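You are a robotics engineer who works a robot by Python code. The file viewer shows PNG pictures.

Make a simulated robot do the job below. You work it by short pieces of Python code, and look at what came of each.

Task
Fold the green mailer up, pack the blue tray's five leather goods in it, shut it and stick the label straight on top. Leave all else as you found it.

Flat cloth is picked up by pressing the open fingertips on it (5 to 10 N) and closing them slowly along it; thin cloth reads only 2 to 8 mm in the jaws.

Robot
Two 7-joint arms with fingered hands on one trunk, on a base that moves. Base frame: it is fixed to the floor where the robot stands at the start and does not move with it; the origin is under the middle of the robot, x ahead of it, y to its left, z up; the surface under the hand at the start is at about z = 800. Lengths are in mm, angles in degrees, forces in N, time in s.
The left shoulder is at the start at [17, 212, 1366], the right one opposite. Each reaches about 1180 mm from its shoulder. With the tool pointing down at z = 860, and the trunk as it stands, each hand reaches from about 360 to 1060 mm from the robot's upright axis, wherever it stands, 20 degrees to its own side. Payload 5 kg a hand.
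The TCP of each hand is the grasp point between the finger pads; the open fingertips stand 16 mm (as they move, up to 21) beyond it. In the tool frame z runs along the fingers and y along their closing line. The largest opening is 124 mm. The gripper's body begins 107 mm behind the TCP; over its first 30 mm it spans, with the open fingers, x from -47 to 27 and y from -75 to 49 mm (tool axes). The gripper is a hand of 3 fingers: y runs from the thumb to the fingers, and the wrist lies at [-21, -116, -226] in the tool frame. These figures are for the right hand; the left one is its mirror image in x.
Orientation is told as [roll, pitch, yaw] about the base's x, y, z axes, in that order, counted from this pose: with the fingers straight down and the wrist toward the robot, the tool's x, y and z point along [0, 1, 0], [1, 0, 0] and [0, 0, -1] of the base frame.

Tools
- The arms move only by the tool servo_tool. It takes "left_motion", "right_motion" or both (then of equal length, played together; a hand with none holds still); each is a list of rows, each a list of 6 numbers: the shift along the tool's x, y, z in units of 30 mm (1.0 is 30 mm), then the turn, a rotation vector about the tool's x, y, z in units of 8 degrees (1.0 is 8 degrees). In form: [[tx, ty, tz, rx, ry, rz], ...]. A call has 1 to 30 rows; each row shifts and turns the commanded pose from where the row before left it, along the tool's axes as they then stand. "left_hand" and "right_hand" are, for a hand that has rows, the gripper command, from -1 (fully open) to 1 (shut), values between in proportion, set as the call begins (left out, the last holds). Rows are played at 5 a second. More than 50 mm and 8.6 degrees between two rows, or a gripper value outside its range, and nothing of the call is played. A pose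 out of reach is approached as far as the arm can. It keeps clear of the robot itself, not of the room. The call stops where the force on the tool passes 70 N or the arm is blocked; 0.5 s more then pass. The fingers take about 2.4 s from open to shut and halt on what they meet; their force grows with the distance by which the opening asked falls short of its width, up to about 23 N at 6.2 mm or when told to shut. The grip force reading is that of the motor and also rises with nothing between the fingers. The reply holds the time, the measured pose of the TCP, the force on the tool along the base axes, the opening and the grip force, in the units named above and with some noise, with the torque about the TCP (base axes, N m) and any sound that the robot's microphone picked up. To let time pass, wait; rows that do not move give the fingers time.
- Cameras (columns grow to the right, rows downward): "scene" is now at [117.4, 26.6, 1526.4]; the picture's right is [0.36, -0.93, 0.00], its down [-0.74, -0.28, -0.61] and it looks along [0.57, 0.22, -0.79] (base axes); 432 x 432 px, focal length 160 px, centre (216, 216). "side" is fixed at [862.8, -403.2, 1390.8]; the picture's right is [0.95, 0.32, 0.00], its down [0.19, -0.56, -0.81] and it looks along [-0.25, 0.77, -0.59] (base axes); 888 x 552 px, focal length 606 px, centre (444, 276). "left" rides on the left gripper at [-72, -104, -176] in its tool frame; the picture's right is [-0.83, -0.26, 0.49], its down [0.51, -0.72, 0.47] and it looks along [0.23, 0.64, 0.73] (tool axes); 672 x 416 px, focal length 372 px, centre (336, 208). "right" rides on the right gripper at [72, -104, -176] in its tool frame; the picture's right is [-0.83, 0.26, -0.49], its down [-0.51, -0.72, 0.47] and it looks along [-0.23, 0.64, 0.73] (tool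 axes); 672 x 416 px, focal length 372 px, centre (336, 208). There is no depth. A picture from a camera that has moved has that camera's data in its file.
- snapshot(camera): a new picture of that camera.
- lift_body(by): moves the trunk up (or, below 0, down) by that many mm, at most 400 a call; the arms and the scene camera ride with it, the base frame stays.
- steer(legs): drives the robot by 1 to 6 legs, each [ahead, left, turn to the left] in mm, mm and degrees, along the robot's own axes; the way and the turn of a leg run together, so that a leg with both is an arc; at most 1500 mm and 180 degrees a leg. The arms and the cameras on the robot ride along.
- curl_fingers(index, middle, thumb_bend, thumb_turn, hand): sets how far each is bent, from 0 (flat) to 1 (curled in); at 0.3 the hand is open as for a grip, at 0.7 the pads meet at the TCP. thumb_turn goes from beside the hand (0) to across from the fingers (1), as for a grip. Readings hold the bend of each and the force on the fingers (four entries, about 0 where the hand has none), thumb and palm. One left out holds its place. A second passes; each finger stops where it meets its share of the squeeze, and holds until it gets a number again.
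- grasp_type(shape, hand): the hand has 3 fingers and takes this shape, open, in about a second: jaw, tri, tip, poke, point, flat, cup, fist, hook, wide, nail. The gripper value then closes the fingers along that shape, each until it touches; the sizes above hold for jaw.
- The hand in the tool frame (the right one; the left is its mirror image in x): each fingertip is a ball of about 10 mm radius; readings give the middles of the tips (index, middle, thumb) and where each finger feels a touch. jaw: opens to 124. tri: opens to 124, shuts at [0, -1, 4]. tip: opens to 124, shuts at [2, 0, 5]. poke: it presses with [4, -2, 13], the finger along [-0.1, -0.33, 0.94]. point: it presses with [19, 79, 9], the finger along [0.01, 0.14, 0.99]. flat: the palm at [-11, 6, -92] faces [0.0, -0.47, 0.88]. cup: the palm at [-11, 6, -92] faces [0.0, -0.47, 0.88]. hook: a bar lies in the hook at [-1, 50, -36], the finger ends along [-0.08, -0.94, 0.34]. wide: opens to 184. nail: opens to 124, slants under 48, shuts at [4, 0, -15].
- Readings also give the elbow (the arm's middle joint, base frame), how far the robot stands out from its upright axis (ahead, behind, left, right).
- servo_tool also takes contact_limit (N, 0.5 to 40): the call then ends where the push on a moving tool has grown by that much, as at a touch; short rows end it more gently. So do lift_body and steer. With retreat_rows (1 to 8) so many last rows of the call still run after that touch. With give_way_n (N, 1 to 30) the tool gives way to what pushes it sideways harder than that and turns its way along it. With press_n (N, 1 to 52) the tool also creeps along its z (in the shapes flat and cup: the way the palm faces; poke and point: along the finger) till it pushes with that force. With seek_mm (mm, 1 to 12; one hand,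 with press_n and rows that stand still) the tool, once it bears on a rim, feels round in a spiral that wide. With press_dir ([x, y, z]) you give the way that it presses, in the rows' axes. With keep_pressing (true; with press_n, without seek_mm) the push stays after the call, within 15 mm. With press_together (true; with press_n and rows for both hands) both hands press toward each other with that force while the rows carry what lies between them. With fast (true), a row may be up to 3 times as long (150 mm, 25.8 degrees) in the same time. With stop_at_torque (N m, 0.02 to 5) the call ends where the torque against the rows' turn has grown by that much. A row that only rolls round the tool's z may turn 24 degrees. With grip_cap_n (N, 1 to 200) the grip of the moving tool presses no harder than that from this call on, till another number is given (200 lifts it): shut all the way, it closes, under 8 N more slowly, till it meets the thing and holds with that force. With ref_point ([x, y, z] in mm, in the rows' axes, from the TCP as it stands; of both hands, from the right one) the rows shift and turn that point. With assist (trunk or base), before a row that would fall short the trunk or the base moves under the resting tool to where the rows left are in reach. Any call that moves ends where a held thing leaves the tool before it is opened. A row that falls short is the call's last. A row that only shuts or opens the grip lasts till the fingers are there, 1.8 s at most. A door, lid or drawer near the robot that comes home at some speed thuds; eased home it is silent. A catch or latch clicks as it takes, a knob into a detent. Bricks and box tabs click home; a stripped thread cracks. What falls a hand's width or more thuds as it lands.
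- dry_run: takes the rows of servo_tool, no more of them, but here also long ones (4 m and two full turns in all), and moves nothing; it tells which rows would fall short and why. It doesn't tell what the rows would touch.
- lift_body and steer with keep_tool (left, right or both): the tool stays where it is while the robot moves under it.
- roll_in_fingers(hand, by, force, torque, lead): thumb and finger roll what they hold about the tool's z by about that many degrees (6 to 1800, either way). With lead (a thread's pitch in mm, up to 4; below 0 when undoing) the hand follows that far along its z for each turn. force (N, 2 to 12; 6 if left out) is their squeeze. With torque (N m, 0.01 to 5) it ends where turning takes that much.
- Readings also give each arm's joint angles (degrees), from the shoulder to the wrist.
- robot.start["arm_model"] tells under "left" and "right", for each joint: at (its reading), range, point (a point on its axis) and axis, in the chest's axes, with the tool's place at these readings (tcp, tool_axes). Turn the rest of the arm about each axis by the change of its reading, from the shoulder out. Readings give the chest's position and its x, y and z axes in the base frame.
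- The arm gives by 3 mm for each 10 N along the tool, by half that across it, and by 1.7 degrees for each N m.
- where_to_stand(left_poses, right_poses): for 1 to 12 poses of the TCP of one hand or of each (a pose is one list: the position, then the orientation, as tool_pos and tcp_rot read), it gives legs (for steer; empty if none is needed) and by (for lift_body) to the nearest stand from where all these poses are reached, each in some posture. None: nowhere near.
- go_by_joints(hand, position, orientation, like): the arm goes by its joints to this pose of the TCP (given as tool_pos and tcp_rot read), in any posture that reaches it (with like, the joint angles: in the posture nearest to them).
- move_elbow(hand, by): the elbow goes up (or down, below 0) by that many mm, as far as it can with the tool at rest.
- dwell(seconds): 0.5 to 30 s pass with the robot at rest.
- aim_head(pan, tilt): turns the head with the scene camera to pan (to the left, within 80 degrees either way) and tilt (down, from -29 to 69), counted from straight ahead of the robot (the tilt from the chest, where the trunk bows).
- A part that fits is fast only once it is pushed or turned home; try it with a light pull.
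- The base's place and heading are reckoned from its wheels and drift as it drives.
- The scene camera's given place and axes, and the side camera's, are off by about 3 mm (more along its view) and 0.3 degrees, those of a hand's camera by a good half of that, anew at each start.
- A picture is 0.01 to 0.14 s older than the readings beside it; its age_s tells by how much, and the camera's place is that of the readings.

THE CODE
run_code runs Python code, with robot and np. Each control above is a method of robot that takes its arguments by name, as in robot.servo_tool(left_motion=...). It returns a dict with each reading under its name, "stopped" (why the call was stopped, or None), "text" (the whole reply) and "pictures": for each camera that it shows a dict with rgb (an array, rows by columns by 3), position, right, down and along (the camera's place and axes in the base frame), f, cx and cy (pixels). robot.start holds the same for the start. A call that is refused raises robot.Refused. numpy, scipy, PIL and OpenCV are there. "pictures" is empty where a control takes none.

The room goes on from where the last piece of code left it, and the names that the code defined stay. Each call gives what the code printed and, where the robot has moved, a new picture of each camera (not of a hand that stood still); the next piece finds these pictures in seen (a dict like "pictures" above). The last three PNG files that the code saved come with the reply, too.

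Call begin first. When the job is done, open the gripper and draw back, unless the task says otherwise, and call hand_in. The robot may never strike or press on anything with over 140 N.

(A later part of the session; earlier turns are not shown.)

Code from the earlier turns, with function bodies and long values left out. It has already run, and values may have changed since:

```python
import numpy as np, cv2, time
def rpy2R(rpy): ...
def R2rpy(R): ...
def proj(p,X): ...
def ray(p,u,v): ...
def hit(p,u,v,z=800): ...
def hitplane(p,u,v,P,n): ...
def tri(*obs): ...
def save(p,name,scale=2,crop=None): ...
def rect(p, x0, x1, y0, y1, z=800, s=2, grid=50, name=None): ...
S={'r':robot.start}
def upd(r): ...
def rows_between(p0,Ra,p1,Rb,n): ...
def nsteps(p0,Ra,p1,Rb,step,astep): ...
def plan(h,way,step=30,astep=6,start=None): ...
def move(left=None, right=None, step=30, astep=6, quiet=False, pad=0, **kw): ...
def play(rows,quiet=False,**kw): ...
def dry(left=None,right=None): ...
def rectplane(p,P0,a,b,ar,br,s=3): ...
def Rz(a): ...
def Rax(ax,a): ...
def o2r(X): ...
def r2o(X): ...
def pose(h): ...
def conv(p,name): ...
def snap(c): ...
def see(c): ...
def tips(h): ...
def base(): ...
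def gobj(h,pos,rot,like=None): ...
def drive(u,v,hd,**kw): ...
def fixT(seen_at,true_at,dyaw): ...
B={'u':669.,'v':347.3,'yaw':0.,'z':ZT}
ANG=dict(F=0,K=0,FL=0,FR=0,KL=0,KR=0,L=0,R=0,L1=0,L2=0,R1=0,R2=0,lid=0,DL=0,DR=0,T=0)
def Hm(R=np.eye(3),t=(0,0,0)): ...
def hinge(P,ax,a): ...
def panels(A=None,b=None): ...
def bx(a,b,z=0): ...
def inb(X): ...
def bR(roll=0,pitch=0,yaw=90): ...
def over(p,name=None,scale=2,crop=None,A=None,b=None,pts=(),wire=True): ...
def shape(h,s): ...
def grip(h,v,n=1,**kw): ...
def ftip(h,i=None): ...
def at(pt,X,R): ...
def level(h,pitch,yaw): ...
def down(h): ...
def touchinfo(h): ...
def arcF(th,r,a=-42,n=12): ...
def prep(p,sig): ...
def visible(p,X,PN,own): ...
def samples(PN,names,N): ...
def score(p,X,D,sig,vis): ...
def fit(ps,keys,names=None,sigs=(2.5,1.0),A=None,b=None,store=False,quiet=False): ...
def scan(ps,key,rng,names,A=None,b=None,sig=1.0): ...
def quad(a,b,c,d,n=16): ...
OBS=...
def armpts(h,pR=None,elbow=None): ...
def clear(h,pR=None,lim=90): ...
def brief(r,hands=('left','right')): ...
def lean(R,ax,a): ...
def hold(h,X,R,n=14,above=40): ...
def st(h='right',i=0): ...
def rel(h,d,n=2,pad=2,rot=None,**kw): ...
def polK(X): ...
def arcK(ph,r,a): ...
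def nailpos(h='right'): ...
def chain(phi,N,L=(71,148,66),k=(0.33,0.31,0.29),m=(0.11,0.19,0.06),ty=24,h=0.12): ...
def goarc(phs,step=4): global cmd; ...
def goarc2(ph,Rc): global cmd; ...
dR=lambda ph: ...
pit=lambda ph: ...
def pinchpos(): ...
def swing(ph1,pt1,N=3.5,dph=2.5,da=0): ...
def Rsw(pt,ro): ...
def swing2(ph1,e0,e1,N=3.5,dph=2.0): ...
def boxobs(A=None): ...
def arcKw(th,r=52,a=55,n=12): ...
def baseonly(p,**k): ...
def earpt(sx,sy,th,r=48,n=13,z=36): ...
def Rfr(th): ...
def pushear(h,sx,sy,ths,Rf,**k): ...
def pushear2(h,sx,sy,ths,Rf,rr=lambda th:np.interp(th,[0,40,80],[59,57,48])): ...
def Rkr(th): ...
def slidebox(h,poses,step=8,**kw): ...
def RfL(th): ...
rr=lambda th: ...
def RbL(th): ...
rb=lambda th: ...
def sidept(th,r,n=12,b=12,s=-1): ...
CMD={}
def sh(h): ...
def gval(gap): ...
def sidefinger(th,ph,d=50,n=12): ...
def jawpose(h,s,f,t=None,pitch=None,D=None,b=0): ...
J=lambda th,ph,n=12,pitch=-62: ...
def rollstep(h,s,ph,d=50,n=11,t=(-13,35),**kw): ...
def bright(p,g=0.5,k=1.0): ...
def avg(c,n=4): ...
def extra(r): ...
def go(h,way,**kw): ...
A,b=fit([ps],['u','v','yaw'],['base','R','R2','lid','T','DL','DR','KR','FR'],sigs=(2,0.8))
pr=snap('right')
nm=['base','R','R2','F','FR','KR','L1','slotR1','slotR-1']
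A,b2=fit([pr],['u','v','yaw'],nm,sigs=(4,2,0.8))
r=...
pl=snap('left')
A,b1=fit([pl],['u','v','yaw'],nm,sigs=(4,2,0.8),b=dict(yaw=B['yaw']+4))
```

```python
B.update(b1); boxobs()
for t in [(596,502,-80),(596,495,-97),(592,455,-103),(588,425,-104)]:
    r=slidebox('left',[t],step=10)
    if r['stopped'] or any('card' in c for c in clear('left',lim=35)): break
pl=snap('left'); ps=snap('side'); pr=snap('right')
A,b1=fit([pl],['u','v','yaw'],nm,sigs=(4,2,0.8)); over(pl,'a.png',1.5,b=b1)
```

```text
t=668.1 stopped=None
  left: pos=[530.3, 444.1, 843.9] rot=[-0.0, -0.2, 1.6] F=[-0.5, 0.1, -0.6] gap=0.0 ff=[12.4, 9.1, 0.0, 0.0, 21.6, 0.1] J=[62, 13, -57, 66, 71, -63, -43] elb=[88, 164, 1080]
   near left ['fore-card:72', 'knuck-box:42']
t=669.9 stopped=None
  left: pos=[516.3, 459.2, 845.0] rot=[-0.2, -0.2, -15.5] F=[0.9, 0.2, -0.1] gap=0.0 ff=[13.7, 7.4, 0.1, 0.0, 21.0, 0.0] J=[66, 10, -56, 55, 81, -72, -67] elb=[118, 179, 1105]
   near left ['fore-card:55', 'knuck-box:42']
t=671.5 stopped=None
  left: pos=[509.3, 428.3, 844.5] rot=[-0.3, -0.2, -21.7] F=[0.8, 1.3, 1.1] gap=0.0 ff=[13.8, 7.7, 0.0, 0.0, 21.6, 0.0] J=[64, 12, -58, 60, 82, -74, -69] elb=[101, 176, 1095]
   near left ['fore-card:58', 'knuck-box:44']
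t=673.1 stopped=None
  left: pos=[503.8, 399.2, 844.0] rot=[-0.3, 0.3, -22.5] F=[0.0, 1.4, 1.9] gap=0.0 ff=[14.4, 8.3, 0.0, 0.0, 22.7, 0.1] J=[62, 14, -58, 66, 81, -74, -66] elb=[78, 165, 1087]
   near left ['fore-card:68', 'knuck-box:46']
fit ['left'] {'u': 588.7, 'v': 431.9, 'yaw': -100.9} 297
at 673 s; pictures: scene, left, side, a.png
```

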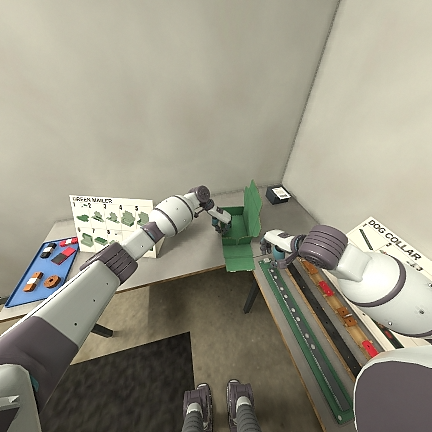

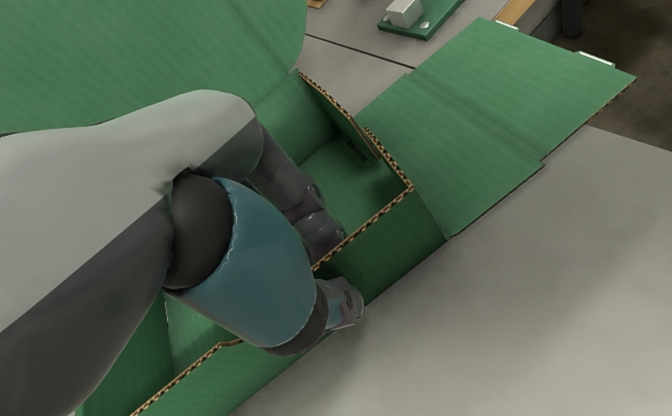

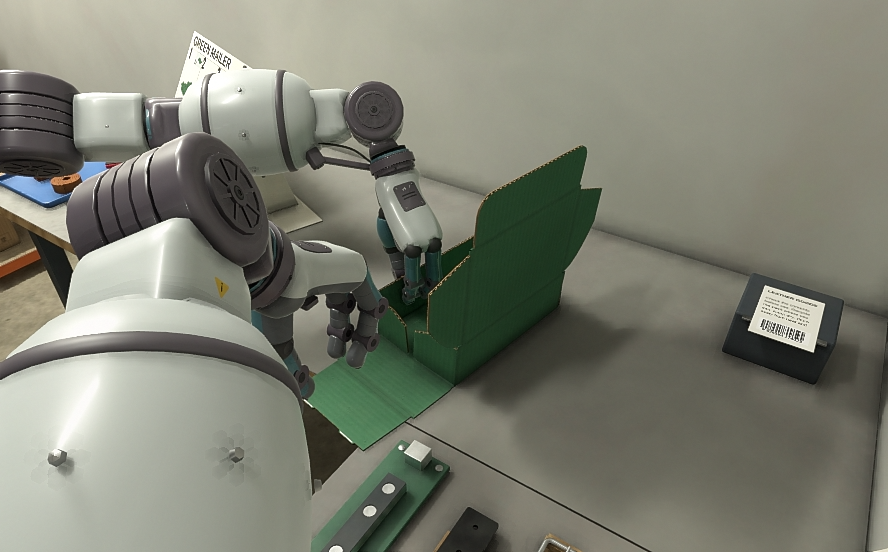

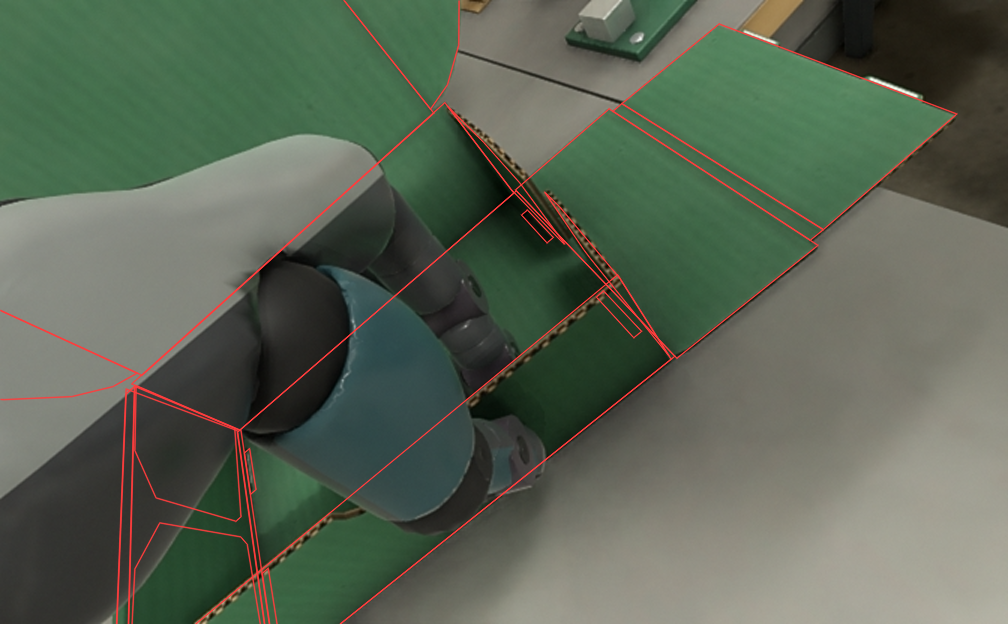

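```python
B.update(b1); boxobs()
r=slidebox('left',[(566,428,-106)],step=8)
r=grip('left',gval(30),5,quiet=True)
p,R=pose('left')
r=go('left',(p+[0,0,70],R),step=15,pad=0,contact_limit=5)
r=go('left',(bx(-30,-12,112),bR(0,0,98)),step=20,val=0.75,pad=3); brief(r,('left',))
pl=snap('left'); ps=snap('side'); pr=snap('right')
A,b1=fit([pl],['u','v','yaw'],nm,sigs=(4,2,0.8)); A,b2=fit([ps],['u','v','yaw'],['K','R','R2','lid','T','DL','DR','KR'],sigs=(2,0.8),b=b1)
A,b1=fit([pl],['F','K','FR','KR'],['F','K','FR','KR'],sigs=(2,0.8),b=b1)
over(pl,'a.png',1.5,b=b1,A=A)
```

```text
t=674.5 stopped=None
  left: pos=[479.6, 403.5, 843.7] rot=[-0.3, 0.0, -27.8] F=[-0.3, -0.1, 0.4] gap=0.2 ff=[14.2, 8.6, 0.0, 0.1, 22.5, 0.0] J=[63, 15, -58, 65, 84, -78, -72] elb=[71, 168, 1090]
   near left ['fore-card:56', 'knuck-box:40']
l tips [[61.5, -54.2, 105.0], [36.6, -49.5, 104.5], [42.3, -102.3, 107.7]] Fbox [0.0, 0.1, 0.2] ff [0.0, 0.0, 0.0, 0.0, 0.0, 0.0] gap 30.9 
l tips [[-22.5, 6.3, 109.5], [-47.1, 2.1, 109.6], [-26.5, -30.3, 110.8]] Fbox [-0.0, 0.4, -0.1] ff [0.0, 0.0, 0.0, 0.0, 0.0, 0.0] gap 14.3 
t=681.9 stopped=None
  left: pos=[562.0, 459.1, 917.6] rot=[0.1, -0.1, -8.1] F=[0.4, -0.1, -0.1] gap=14.3 ff=[0.0, 0.0, 0.0, 0.0, 0.0, 0.0] J=[69, 9, -56, 61, 77, -71, -52] elb=[129, 190, 1126]
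   near left ['fore-card:88', 'knuck-box:44']
fit ['left'] {'u': 566.1, 'v': 428.7, 'yaw': -107.0} 229
fit ['side'] {'u': 568.4, 'v': 430.0, 'yaw': -107.3} 341
fit ['left'] {'F': 88.3, 'K': 87.2, 'FR': 85.8, 'KR': 87.7} 181
at 682 s; pictures: scene, left, side, a.png
```

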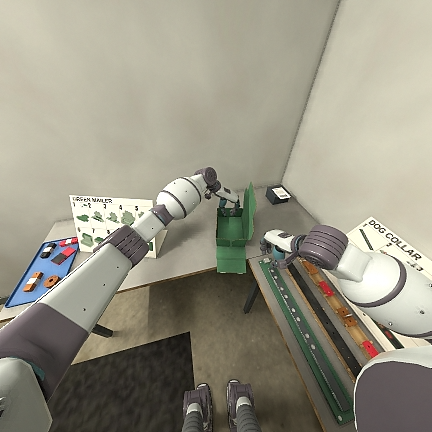

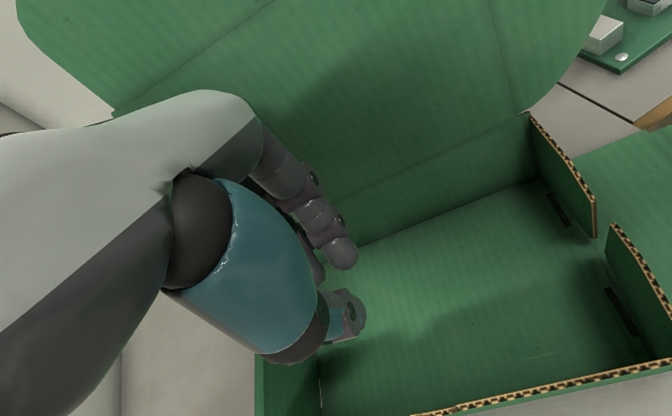

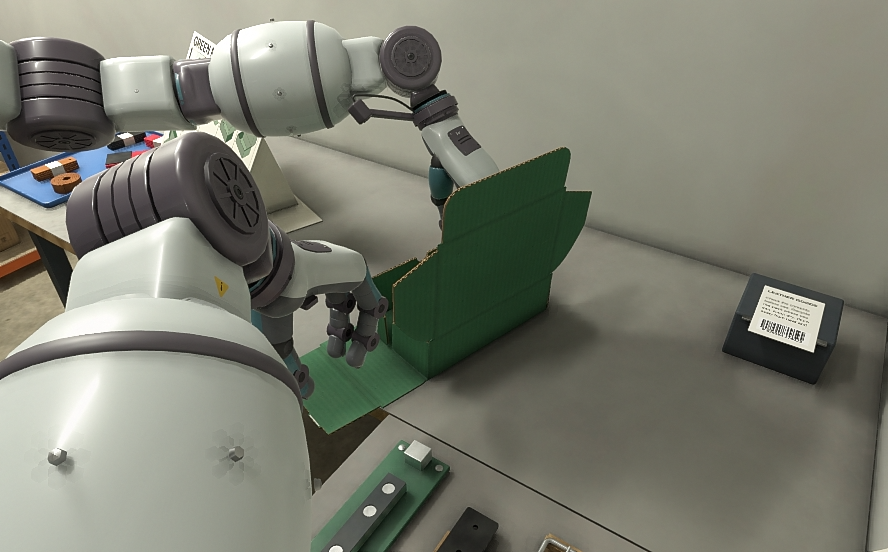

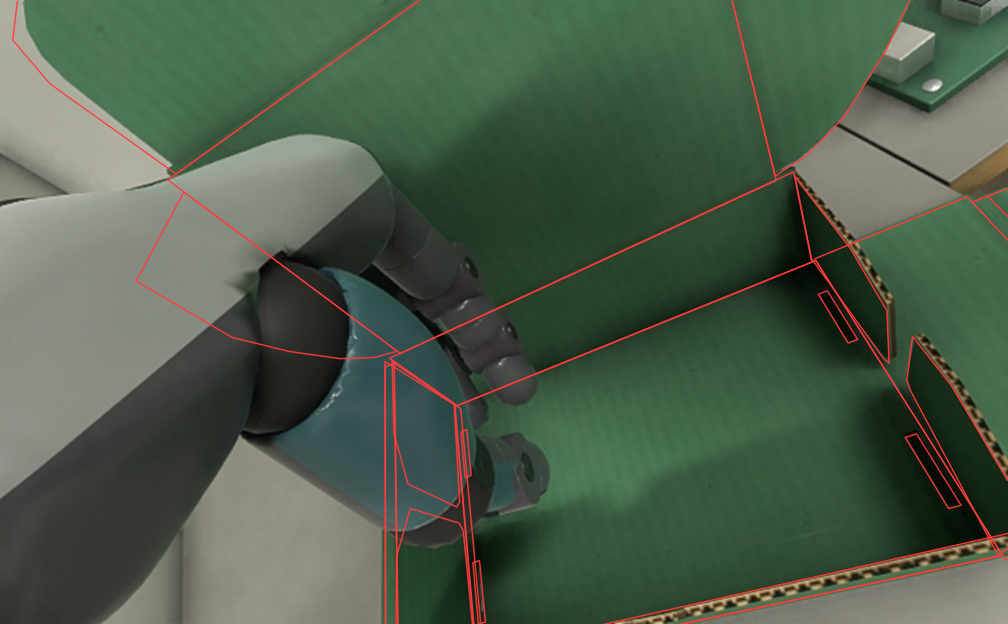

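```python
B.update(u=566.6,v=429,yaw=-107.1); ANG.update(F=88,K=87,FR=86,KR=87); boxobs()
r=hold('left',bx(-45,-5,9),bR(0,0,97),n=20,above=30); CMD['left']=None
r=go('right',(bx(375,-10,95),bR(0,-20,180)),step=25,pad=0,show=False); brief(r,('right',))
shape('right','flat'); grip('right',-1,2,quiet=True) if False else None
r=upd(robot.dwell(seconds=0.5)); TFr=ftip('right'); print(TFr)
Rfr=bR(0,-32,180)
r=go('right',at(TFr[1],bx(305,-4,50),Rfr),step=25,pad=0,show=False); brief(r,('right',))
```

```text
t=687.6 stopped=None
  left: pos=[560.5, 486.3, 820.1] rot=[0.2, 0.3, -10.2] F=[-3.3, -0.4, 17.2] gap=16.8 ff=[9.1, 0.0, 0.1, 0.0, 9.8, 0.0] J=[68, 1, -56, 39, 79, -67, -69] elb=[190, 181, 1123]
   near left ['fore-card:85', 'knuck-box:39']
  tips [[575.8, 475.4, 814.1], [579.3, 498.5, 815.4], [540.8, 489.6, 817.6]] touch [([574.5, 470.6, 803.4], [-5.0, -0.4, 10.7]), None, ([536.2, 486.7, 804.6], [-3.7, -3.9, 13.0])]
t=688.9 stopped=None
  right: pos=[609.6, 116.0, 981.1] rot=[0.2, -0.1, 90.6] F=[0.8, -0.3, 0.2] gap=36.5 ff=[0.0, 0.0, 0.0, 0.0, 0.0, 0.0] J=[11, 55, -16, 143, 32, -81, 40] elb=[903, -328, 1080]
  !! right hand out of reach, approached as far as the arm can: row 1 (row 1: joint 4 at its end (1 is at the shoulder); short by 21.0 mm and 3.0 degrees)
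   near right ['elbow-dog:63']
[[ 16.  118.6 -30.6]
 [-14.9 130.6 -22.8]
 [ 51.   68.7 -57.7]]
t=691.0 stopped=None
  right: pos=[605.9, 115.5, 973.9] rot=[-0.1, -0.6, 90.3] F=[0.8, 0.5, 0.6] gap=0.0 ff=[0.0, 0.0, 0.0, 0.0, 0.1, 0.0] J=[10, 54, -17, 144, 30, -81, 41] elb=[899, -331, 1075]
  !! right hand out of reach, approached as far as the arm can: row 1 (row 1: joint 4 at its end (1 is at the shoulder); short by 17.0 mm and 2.0 degrees)
   near right ['elbow-dog:65']
at 691 s; pictures: scene, right, left, side
```

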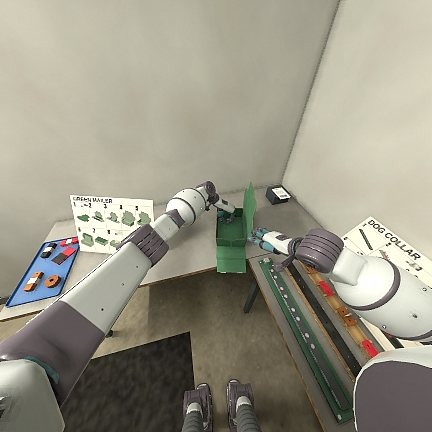

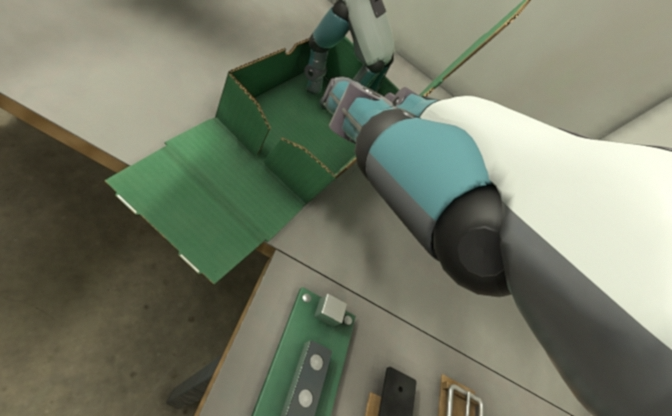

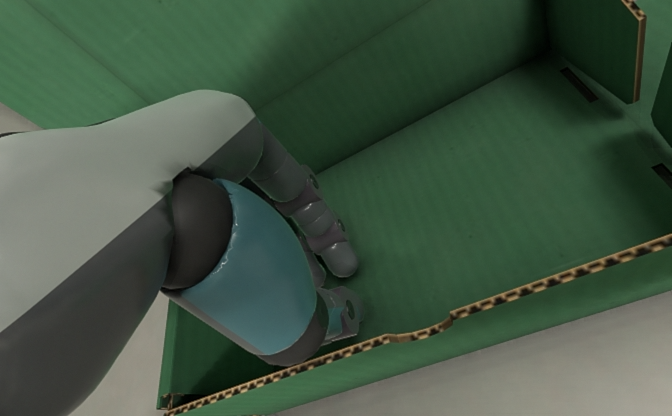

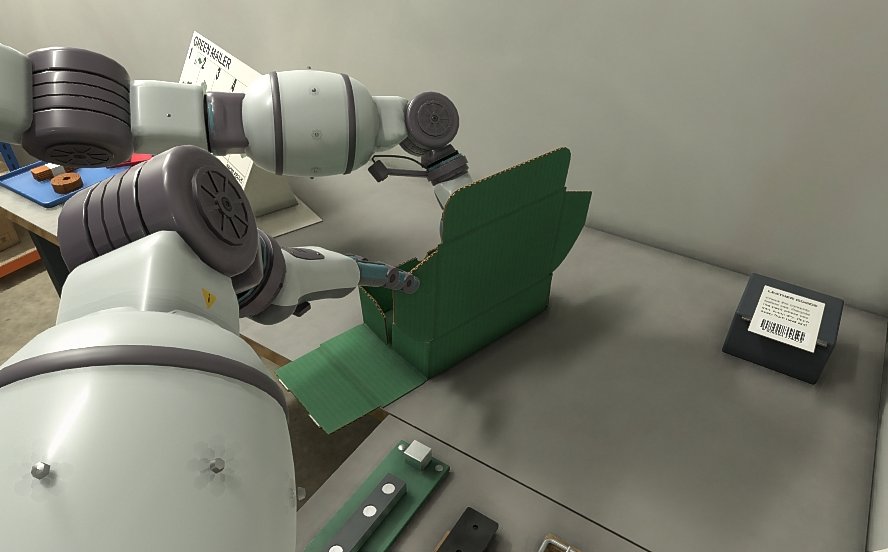

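```python
print(inb(tips('right')).round(1))
p,R=pose('right')
way=[(p+[0,-18,-42],R),(p+[-4,-58,-88],R)]
r=go('right',way,step=12,pad=0,contact_limit=4); brief(r,('right',))
way=[at(TFr[1],bx(300,45,100),bR(0,-20,188)),at(TFr[1],bx(305,-4,70),Rfr)]
dry(right=way)
```

```text
[[180.   79.  202.7]
 [159.3 104.9 195.1]
 [238.4  60.6 229.2]]
r tips [[236.2, 92.2, 114.1], [215.4, 118.1, 106.5], [294.6, 73.8, 140.5]] Fbox [-0.1, 0.4, -0.7] ff [0.1, 0.0, 0.0, 0.0, 0.1, 0.0] gap 0.0 
t=695.8 stopped=None
  right: pos=[601.9, 58.0, 885.1] rot=[-0.1, -0.7, 90.3] F=[0.4, -0.1, -0.7] gap=0.0 ff=[0.1, 0.0, 0.0, 0.0, 0.1, 0.0] J=[-6, 54, -17, 142, 17, -68, 42] elb=[885, -416, 1080]
every row is in reach
right fingertips at the last pose, as now bent (base frame): [[474.0, 9.0, 875.0], [508.0, 3.0, 874.0], [413.0, -19.0, 871.0]]
at 696 s; pictures: scene, right, side
```

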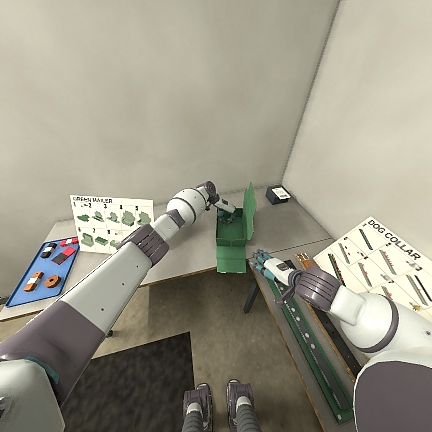

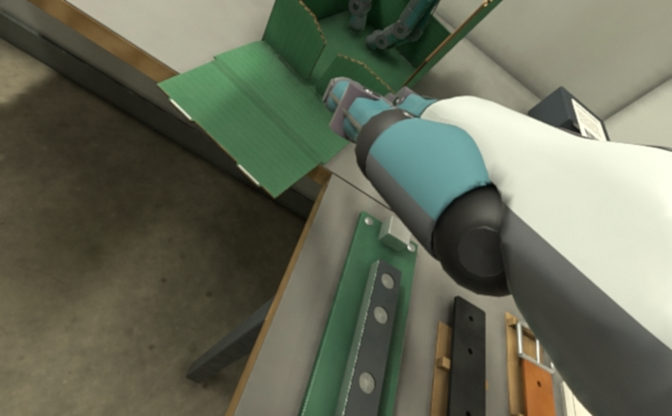

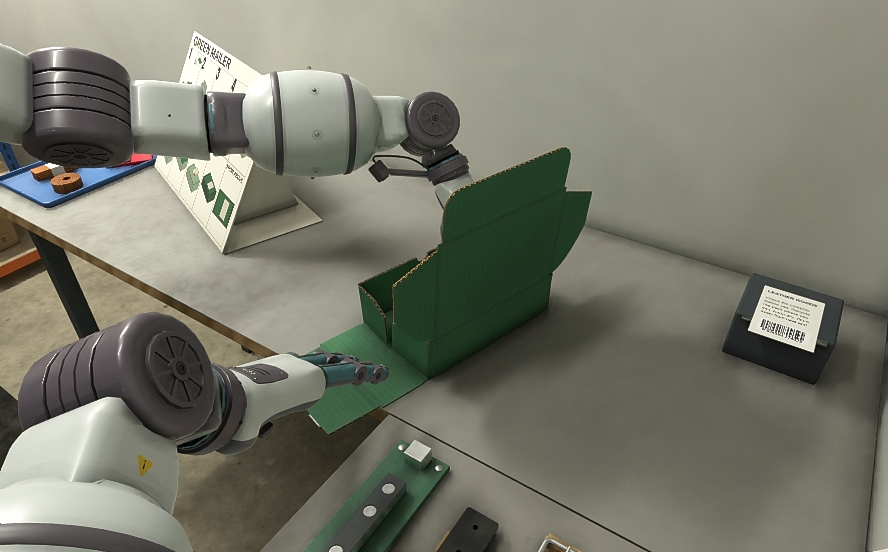

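```python
for w in way+[at(TFr[1],bx(300,-12,20),Rfr)]:
    r=go('right',w,step=20,pad=0,show=False,contact_limit=8); brief(r,('right',))
    if r['stopped'] or o2r(r['right_elbow'])[2]<985: break
```

```text
t=701.5 stopped=None
  right: pos=[488.7, 18.9, 836.4] rot=[0.1, -20.4, 80.7] F=[0.0, 0.2, -0.5] gap=0.0 ff=[0.1, 0.1, 0.0, 0.1, 0.0, 0.0] J=[-24, 31, -28, 141, -37, -54, 53] elb=[709, -545, 1001]
   near right ['elbow-bench2:57']
t=706.1 stopped=None
  right: pos=[430.0, 49.6, 786.7] rot=[0.2, -31.9, 73.0] F=[0.0, 0.9, 0.8] gap=0.0 ff=[0.1, 0.0, 0.1, 0.0, 0.0, 0.1] J=[-17, 25, -42, 126, -68, -57, 77] elb=[662, -512, 959]
   near right ['elbow-bench2:15']
at 706 s; pictures: scene, right, side
```

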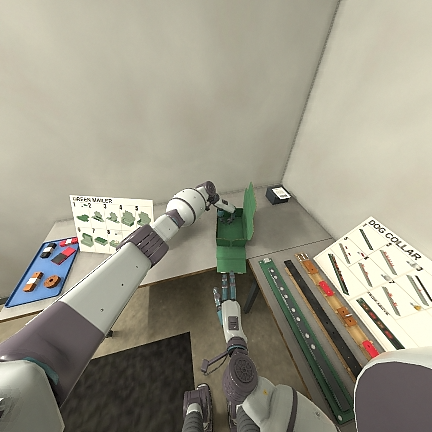

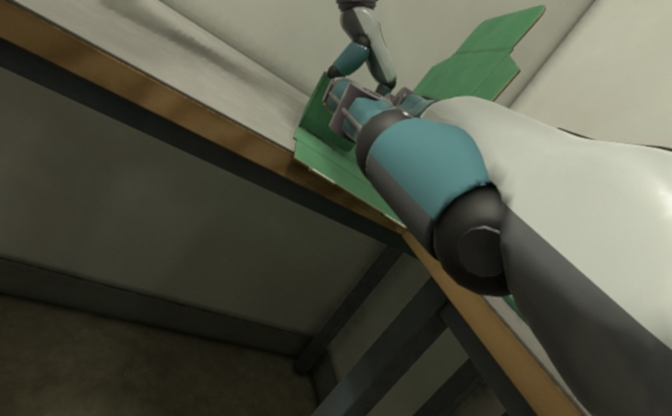

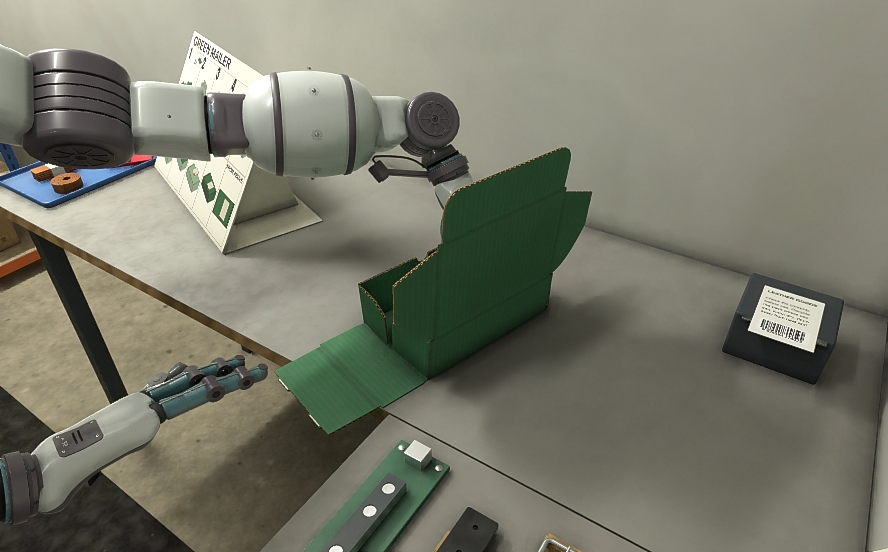

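```python
print([ (j.get('range')) for j in robot.start['arm_model']['right']['joints']] if 'joints' in robot.start['arm_model']['right'] else robot.start['arm_model']['right'])
r=upd(robot.move_elbow(hand='right',by=50)); brief(r,('right',))
r=upd(robot.aim_head(pan=-80,tilt=62)); pc=conv(r['pictures']['scene'],'scene') if 'scene' in r['pictures'] else snap('scene')
save(pc,'a.png',2.2)
r=upd(robot.aim_head(pan=-5,tilt=45))
```

```text
{'at': [42.55, 26.68, -44.54, 121.19, 15.32, -98.2, 50.95], 'range': [[-66.0, 170.0], [-23.0, 147.0], [-147.0, 147.0], [2.0, 144.0], [-164.0, 164.0], [-115.0, 115.0], [-172.0, 172.0]], 'point': [[20.0, -128.0, 0.0], [20.0, -211.7, 0.0], [106.7, -276.2, -94.5], [335.6, -404.0, -305.9], [412.9, -297.6, -243.1], [508.5, -66.7, -76.5], [548.9, -66.7, -113.8]], 'axis': [[0.0, -1.0, 0.0], [-0.7366, 0.0, -0.6763], [0.6043, -0.449, -0.6582], [0.3002, -0.6369, 0.7101], [0.3185, 0.7687, 0.5547], [0.5271, -0.63, 0.5703], [0.7344, 0.0, -0.6787]], 'slides': [False, False, False, False, False, False, False], 'tcp': [662.6, -45.4, -277.8], 'tool_axes': [[0.0, 1.0, 0.0001], [0.984, 0.0, 0.178], [0.178, 0.0001, -0.984]]}
t=709.0 stopped=None
  right: pos=[430.9, 49.3, 786.4] rot=[0.2, -32.1, 72.7] F=[0.2, -0.1, 0.3] gap=0.0 ff=[0.1, 0.1, 0.1, 0.1, 0.0, 0.0] J=[35, 40, -102, 125, -50, -101, 102] elb=[819, -195, 1005]
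   near right ['fore-bench2:13']
at 713 s; pictures: scene, side, a.png
```

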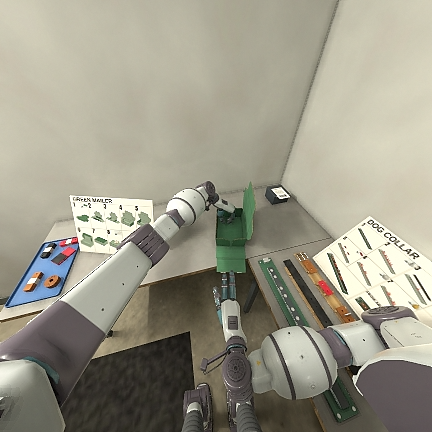

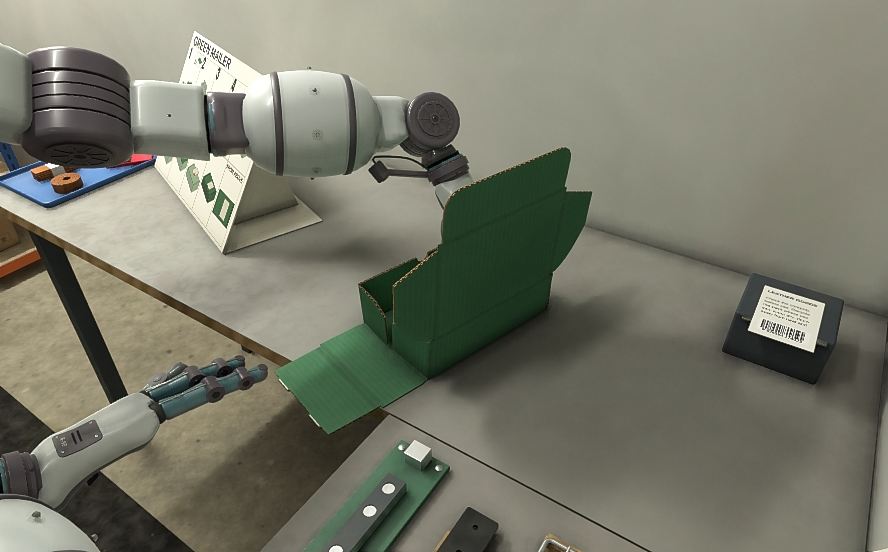

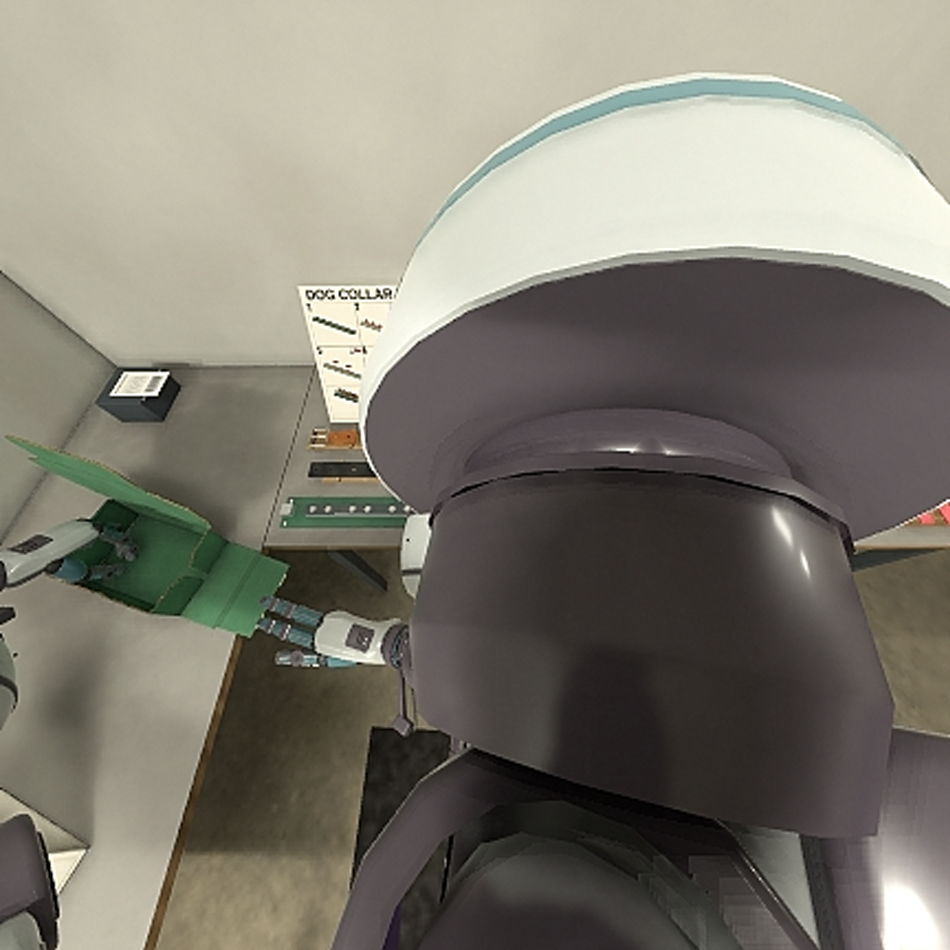

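```python
r=upd(robot.servo_tool(left_motion=[[0,0,-0.5,0,0,0]]*2+[[0]*6])); CMD.clear(); sh('left')
r=drive(205,-222,80,keep_tool='left'); sh('left')
pl=snap('left')
A,b1=fit([pl],['u','v','yaw'],nm,sigs=(3,0.8)); over(pl,'a.png',1.5,b=b1); print(B)
```

```text
l tips [[-48.2, -5.0, 23.2], [-71.7, -8.2, 22.6], [-51.4, -42.8, 24.9]] Fbox [-0.8, -0.5, -0.9] ff [0.1, 0.1, 0.0, 0.0, 0.0, 0.0] gap 15.7 stopped in row 3 (left hand): the held thing left the tool; the commanded pose is now the measured one
t=717.0 stopped=None
  left: pos=[561.8, 487.0, 828.3] rot=[0.2, 0.1, -10.1] F=[-0.5, -0.0, -0.6] gap=15.7 ff=[0.0, 0.1, 0.1, 0.0, 0.0, 0.1] J=[67, -4, -58, 43, 75, -64, -60] elb=[134, 222, 1117]
  right: pos=[333.9, 109.7, 786.6] rot=[0.1, -32.0, 72.6] F=[-0.3, -0.1, 0.4] gap=0.0 ff=[0.0, 0.0, 0.1, 0.0, 0.0, 0.0] J=[35, 40, -102, 126, -50, -101, 102] elb=[723, -139, 1004]
   near left ['fore-card:55', 'knuck-box:44']
   near right ['fore-bench2:49']
base (array([ 208.28559712, -218.26491108]), np.float64(80.2))
l tips [[-48.5, -3.7, 21.1], [-72.0, -6.9, 20.4], [-51.7, -41.5, 22.8]] Fbox [0.2, -0.5, -0.6] ff [0.0, 0.1, 0.1, 0.0, 0.0, 0.1] gap 15.7 
fit ['left'] {'u': 566.7, 'v': 426.8, 'yaw': -107.1} 216
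{'u': 566.6, 'v': 429, 'yaw': -107.1, 'z': 803}
at 717 s; pictures: scene, right, left, side, a.png
```

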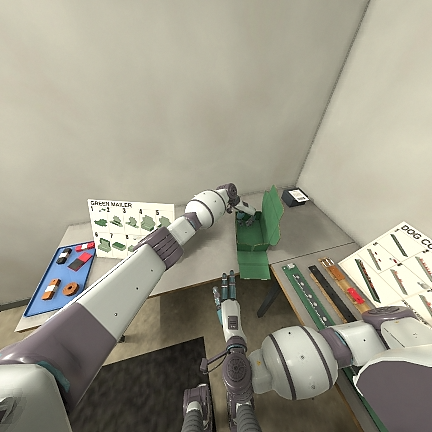

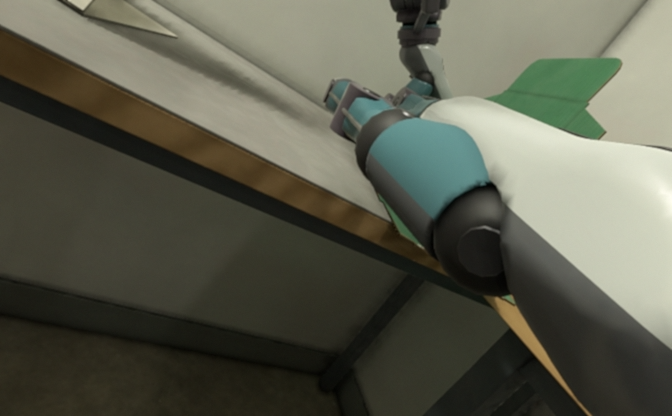

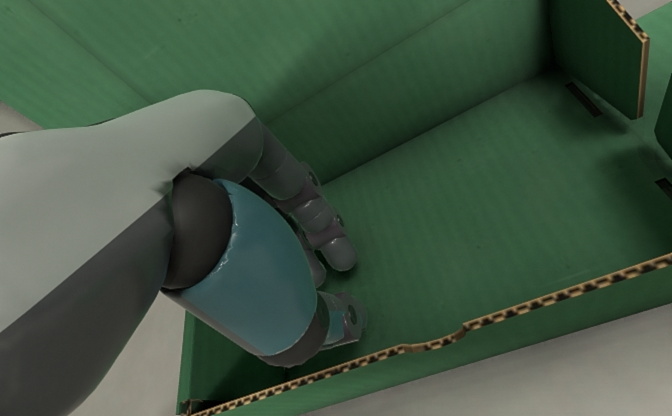

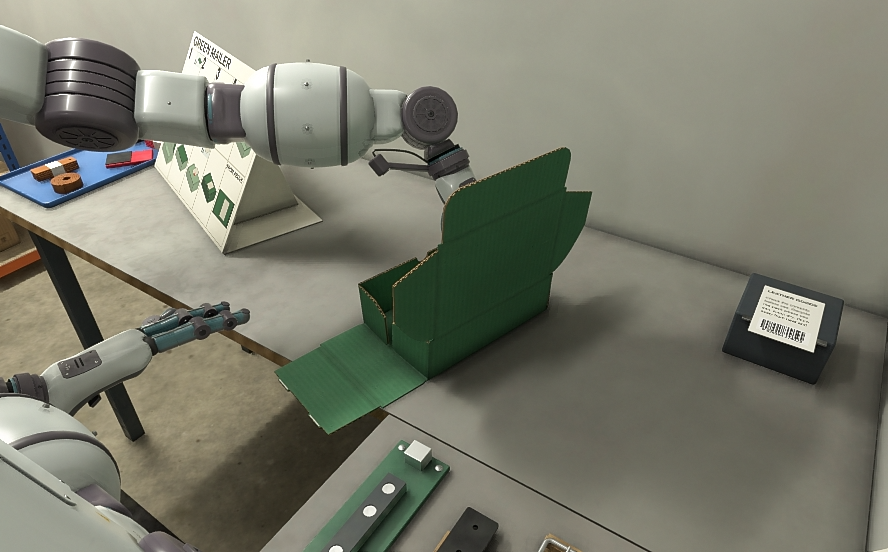

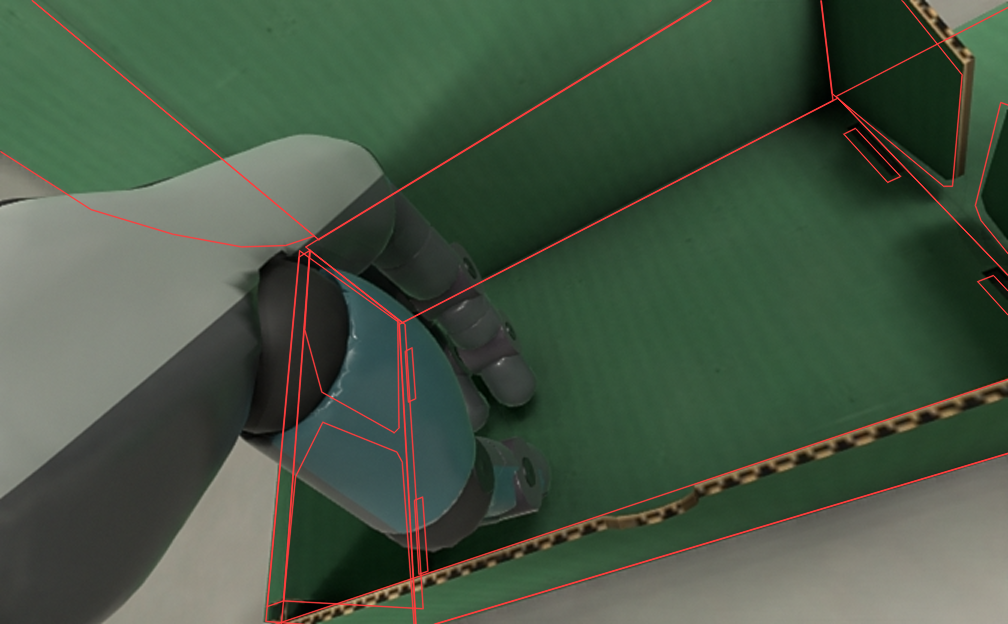

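```python
B.update(u=566.5,v=426.5,yaw=-107.1); boxobs()
p,R=pose('left')
r=move(left=(p+[0,0,-14],R),step=3,contact_limit=2.5,quiet=True)
r=play({'left':[[0]*6]*7},press_n=20,press_dir=down('left'),keep_pressing=True); CMD.clear()
r=upd(robot.move_elbow(hand='right',by=-30)); brief(r,('right',))
for z in (70,20,-26):
    r=go('right',at(TFr[1],bx(300,-2,z),Rfr),step=20,pad=0,show=False,contact_limit=8); brief(r,('right',))
    if r['stopped'] or clear('right',lim=25): break
sh('right')
```

```text
t=720.5 stopped=None
  left: pos=[562.3, 486.0, 819.4] rot=[0.1, 0.2, -10.1] F=[-1.9, 1.6, 17.9] gap=14.7 ff=[2.1, 0.0, 0.2, 0.0, 16.9, 0.0] J=[69, -4, -64, 40, 81, -61, -61] elb=[139, 226, 1127]
   near left ['fore-card:56', 'knuck-box:36']
t=722.1 stopped=None
  right: pos=[332.2, 108.2, 786.7] rot=[0.1, -32.0, 72.5] F=[-0.0, -0.2, 0.2] gap=0.0 ff=[0.1, 0.1, 0.0, 0.0, 0.0, 0.1] J=[18, 40, -82, 126, -57, -89, 94] elb=[707, -236, 982]
   near right ['fore-bench2:35']
t=727.2 stopped=None
  right: pos=[433.4, 51.0, 785.8] rot=[0.2, -32.3, 73.1] F=[-0.7, 0.3, -0.2] gap=0.0 ff=[0.1, 0.0, 0.0, 0.1, 0.0, 0.0] J=[14, 55, -83, 130, -61, -85, 104] elb=[788, -283, 1060]
   near right ['fore-bench2:39']
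t=730.3 stopped=None
  right: pos=[435.8, 50.0, 734.8] rot=[0.1, -31.9, 72.6] F=[-0.1, 0.3, 0.6] gap=0.0 ff=[0.0, 0.0, 0.0, 0.0, 0.0, 0.0] J=[14, 53, -84, 123, -62, -84, 109] elb=[774, -282, 1044]
   near right ['fore-bench2:8']
r tips [[313.7, -29.7, 20.5], [299.6, 1.2, 20.1], [370.3, -65.0, 17.2]] Fbox [-0.3, -0.2, 0.6] ff [0.0, 0.0, 0.0, 0.0, 0.0, 0.0] gap 0.0
at 730 s; pictures: scene, right, left, side
```

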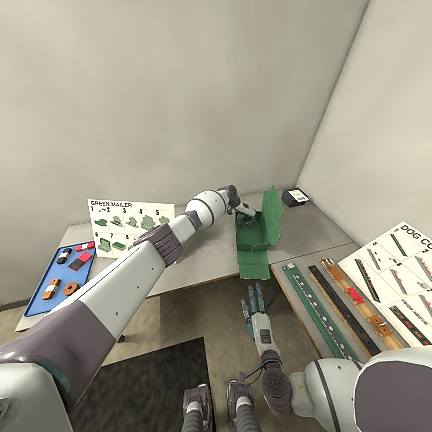

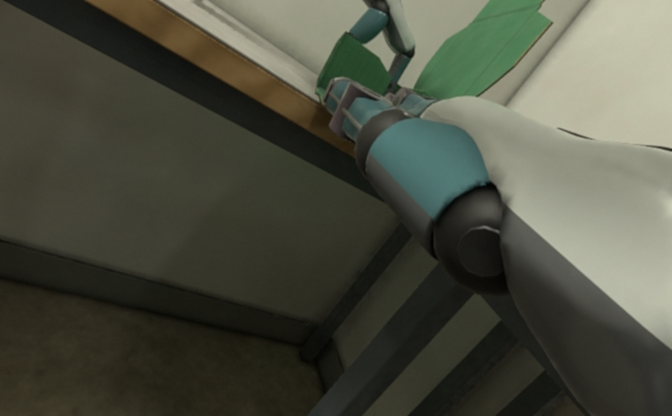

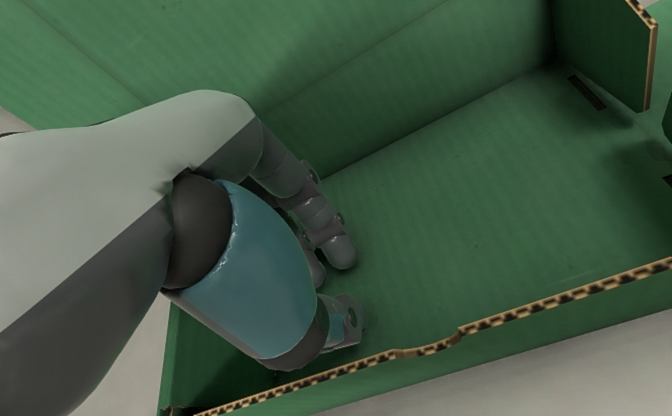

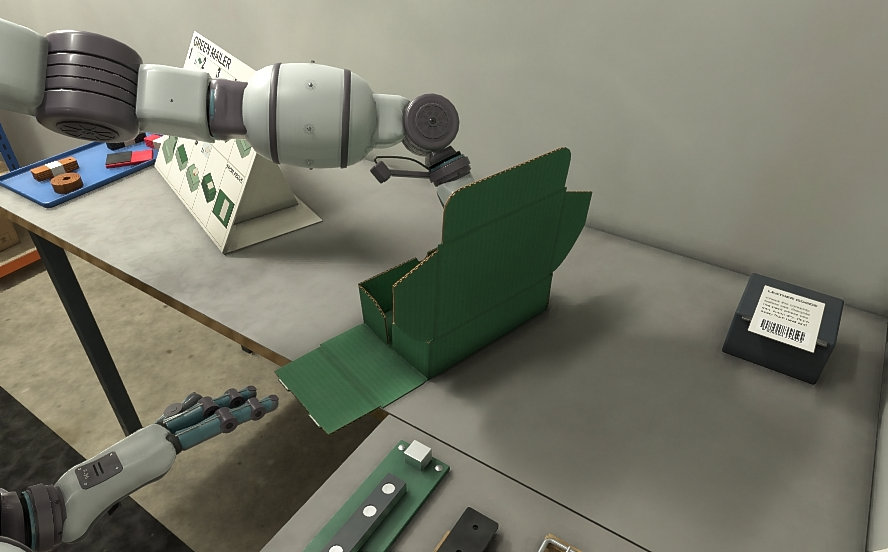

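```python
def shoulder(h):
    r=S['r']; C=np.array(r['chest axes']); return o2r(np.array(r['chest position'])+C.T@np.array([20,211.7 if h=='left' else -211.7,0]))
def wrist(h,pR=None):
    p,R=pR or pose(h); return p+R@np.array([-21 if h=='right' else 21,-116,-226.])
def circle(h,pR,psi):
    s=shoulder(h); w=wrist(h,pR); d=np.linalg.norm(w-s); ax=(w-s)/d; a=(479.7**2-443**2+d*d)/(2*d); rad=np.sqrt(max(479.7**2-a*a,0))
    lo=np.array([0,0,-1.])+ax*ax[2]; lo/=np.linalg.norm(lo); sd=np.cross(lo,ax)*(1 if h=='right' else -1)
    return s+a*ax+rad*(np.cos(np.radians(psi))*lo+np.sin(np.radians(psi))*sd)
OBS['bench2']=np.vstack([quad((597,222,800),(920,222,800),(920,-1000,800),(597,-1000,800),50),quad((635,197,835),(900,197,835),(900,-400,835),(635,-400,835),30),quad((620,-450,855),(900,-450,855),(900,-900,855),(620,-900,855),20)])
print('sh',shoulder('right').round(),'w',wrist('right').round(),'e',o2r(S['r']['right_elbow']).round(),np.linalg.norm(shoulder('right')-o2r(S['r']['right_elbow'])),np.linalg.norm(wrist('right')-o2r(S['r']['right_elbow'])))
def armclear(h,pR,e,keys=('bench2',)):
    return min((np.linalg.norm(OBS[k]-c,axis=1).min()-r,nm_) for k in keys for c,r,nm_ in armpts(h,pR,e))
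for lab,pR in (('now',pose('right')),('low',at(TFr[1],bx(300,-2,-26),Rfr)),('low2',at(TFr[1],bx(243,-2,-26),Rfr)),('jaw',jawpose('right',1,sidefinger(51,0,n=25),pitch=-62,D=96)[0])):
    print(lab,wrist('right',pR).round())
    for psi in (-15,0,15,30,45,60):
        e=circle('right',pR,psi); c=armclear('right',pR,e); print('   ',psi,e.round(),round(c[0]),c[1])
```

```text
sh [ 418. -241. 1364.] w [ 391. -164.  865.] e [ 774. -282. 1044.] 479.72500432757334 438.5281865087535
now [ 391. -164.  865.]
    -15 [ 432. -577. 1022.] 136 fore
    0 [ 531. -555. 1020.] 93 elbow
    15 [ 620. -510. 1022.] 65 fore
    30 [ 695. -443. 1028.] 54 fore
    45 [ 750. -359. 1038.] 41 fore
    60 [ 781. -264. 1051.] 38 fore
low [ 389. -164.  819.]
    -15 [ 439. -562. 1008.] 118 fore
    0 [ 532. -539. 1006.] 80 elbow
    15 [ 617. -493. 1008.] 52 fore
    30 [ 687. -427. 1014.] 35 fore
    45 [ 738. -346. 1022.] 22 fore
    60 [ 766. -254. 1034.] 16 fore
low2 [ 406. -110.  819.]
    -15 [ 350. -519.  979.] 117 wrist
    0 [ 445. -522.  976.] 100 fore
    15 [ 538. -501.  979.] 54 elbow
    30 [ 622. -457.  988.] 38 elbow
    45 [ 692. -394. 1002.] 24 fore
    60 [ 743. -315. 1019.] 12 fore
jaw [436. -59. 851.]
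    -15 [ 300. -467.  958.] 94 wrist
    0 [ 394. -488.  954.] 94 wrist
    15 [ 491. -485.  958.] 70 elbow
    30 [ 584. -459.  970.] 26 elbow
    45 [ 666. -411.  990.] 29 fore
    60 [ 732. -345. 1016.] 17 fore
at 730 s; pictures: none, as the robot has not moved
```

```python
r=upd(robot.move_elbow(hand='right',by=-20)); brief(r,('right',)); CMD.clear()
if not clear('right',lim=45):
    for X in (bx(300,-2,-26),bx(268,-2,-26)):
        r=go('right',at(TFr[1],X,Rfr),step=12,pad=1,contact_limit=5); brief(r,('right',))
        if r['stopped'] or clear('right',lim=25): break
```

```text
t=732.2 stopped=None
  right: pos=[432.3, 50.9, 735.7] rot=[-0.1, -31.8, 72.7] F=[0.1, 0.4, 0.4] gap=0.0 ff=[0.0, 0.0, 0.0, 0.0, 0.0, 0.0] J=[-12, 46, -52, 123, -68, -66, 100] elb=[715, -412, 1029]
   near right ['fore-bench2:50']
r tips [[316.0, -30.7, -29.2], [301.6, 0.2, -29.3], [372.6, -65.7, -32.9]] Fbox [0.1, 0.3, 0.0] ff [0.0, 0.1, 0.1, 0.0, 0.0, 0.0] gap 0.0 
t=734.8 stopped=None
  right: pos=[435.0, 48.3, 684.9] rot=[-0.2, -32.1, 73.0] F=[0.2, -0.1, 0.0] gap=0.0 ff=[0.0, 0.1, 0.1, 0.0, 0.0, 0.0] J=[-12, 43, -53, 115, -72, -64, 105] elb=[701, -413, 1014]
   near right ['fore-bench2:29']
r tips [[282.8, -33.7, -24.2], [268.5, -2.8, -24.3], [339.5, -68.7, -27.9]] Fbox [-0.4, -0.1, 0.3] ff [0.0, 0.0, 0.0, 0.0, 0.1, 0.1] gap 0.0 
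t=736.8 stopped=None
  right: pos=[441.9, 80.8, 689.9] rot=[-0.2, -32.1, 73.0] F=[-0.0, 0.4, 0.3] gap=0.0 ff=[0.0, 0.0, 0.0, 0.0, 0.1, 0.1] J=[-9, 43, -52, 115, -68, -62, 103] elb=[701, -394, 1007]
   near right ['fore-bench2:27']
at 737 s; pictures: scene, right, left, side
```

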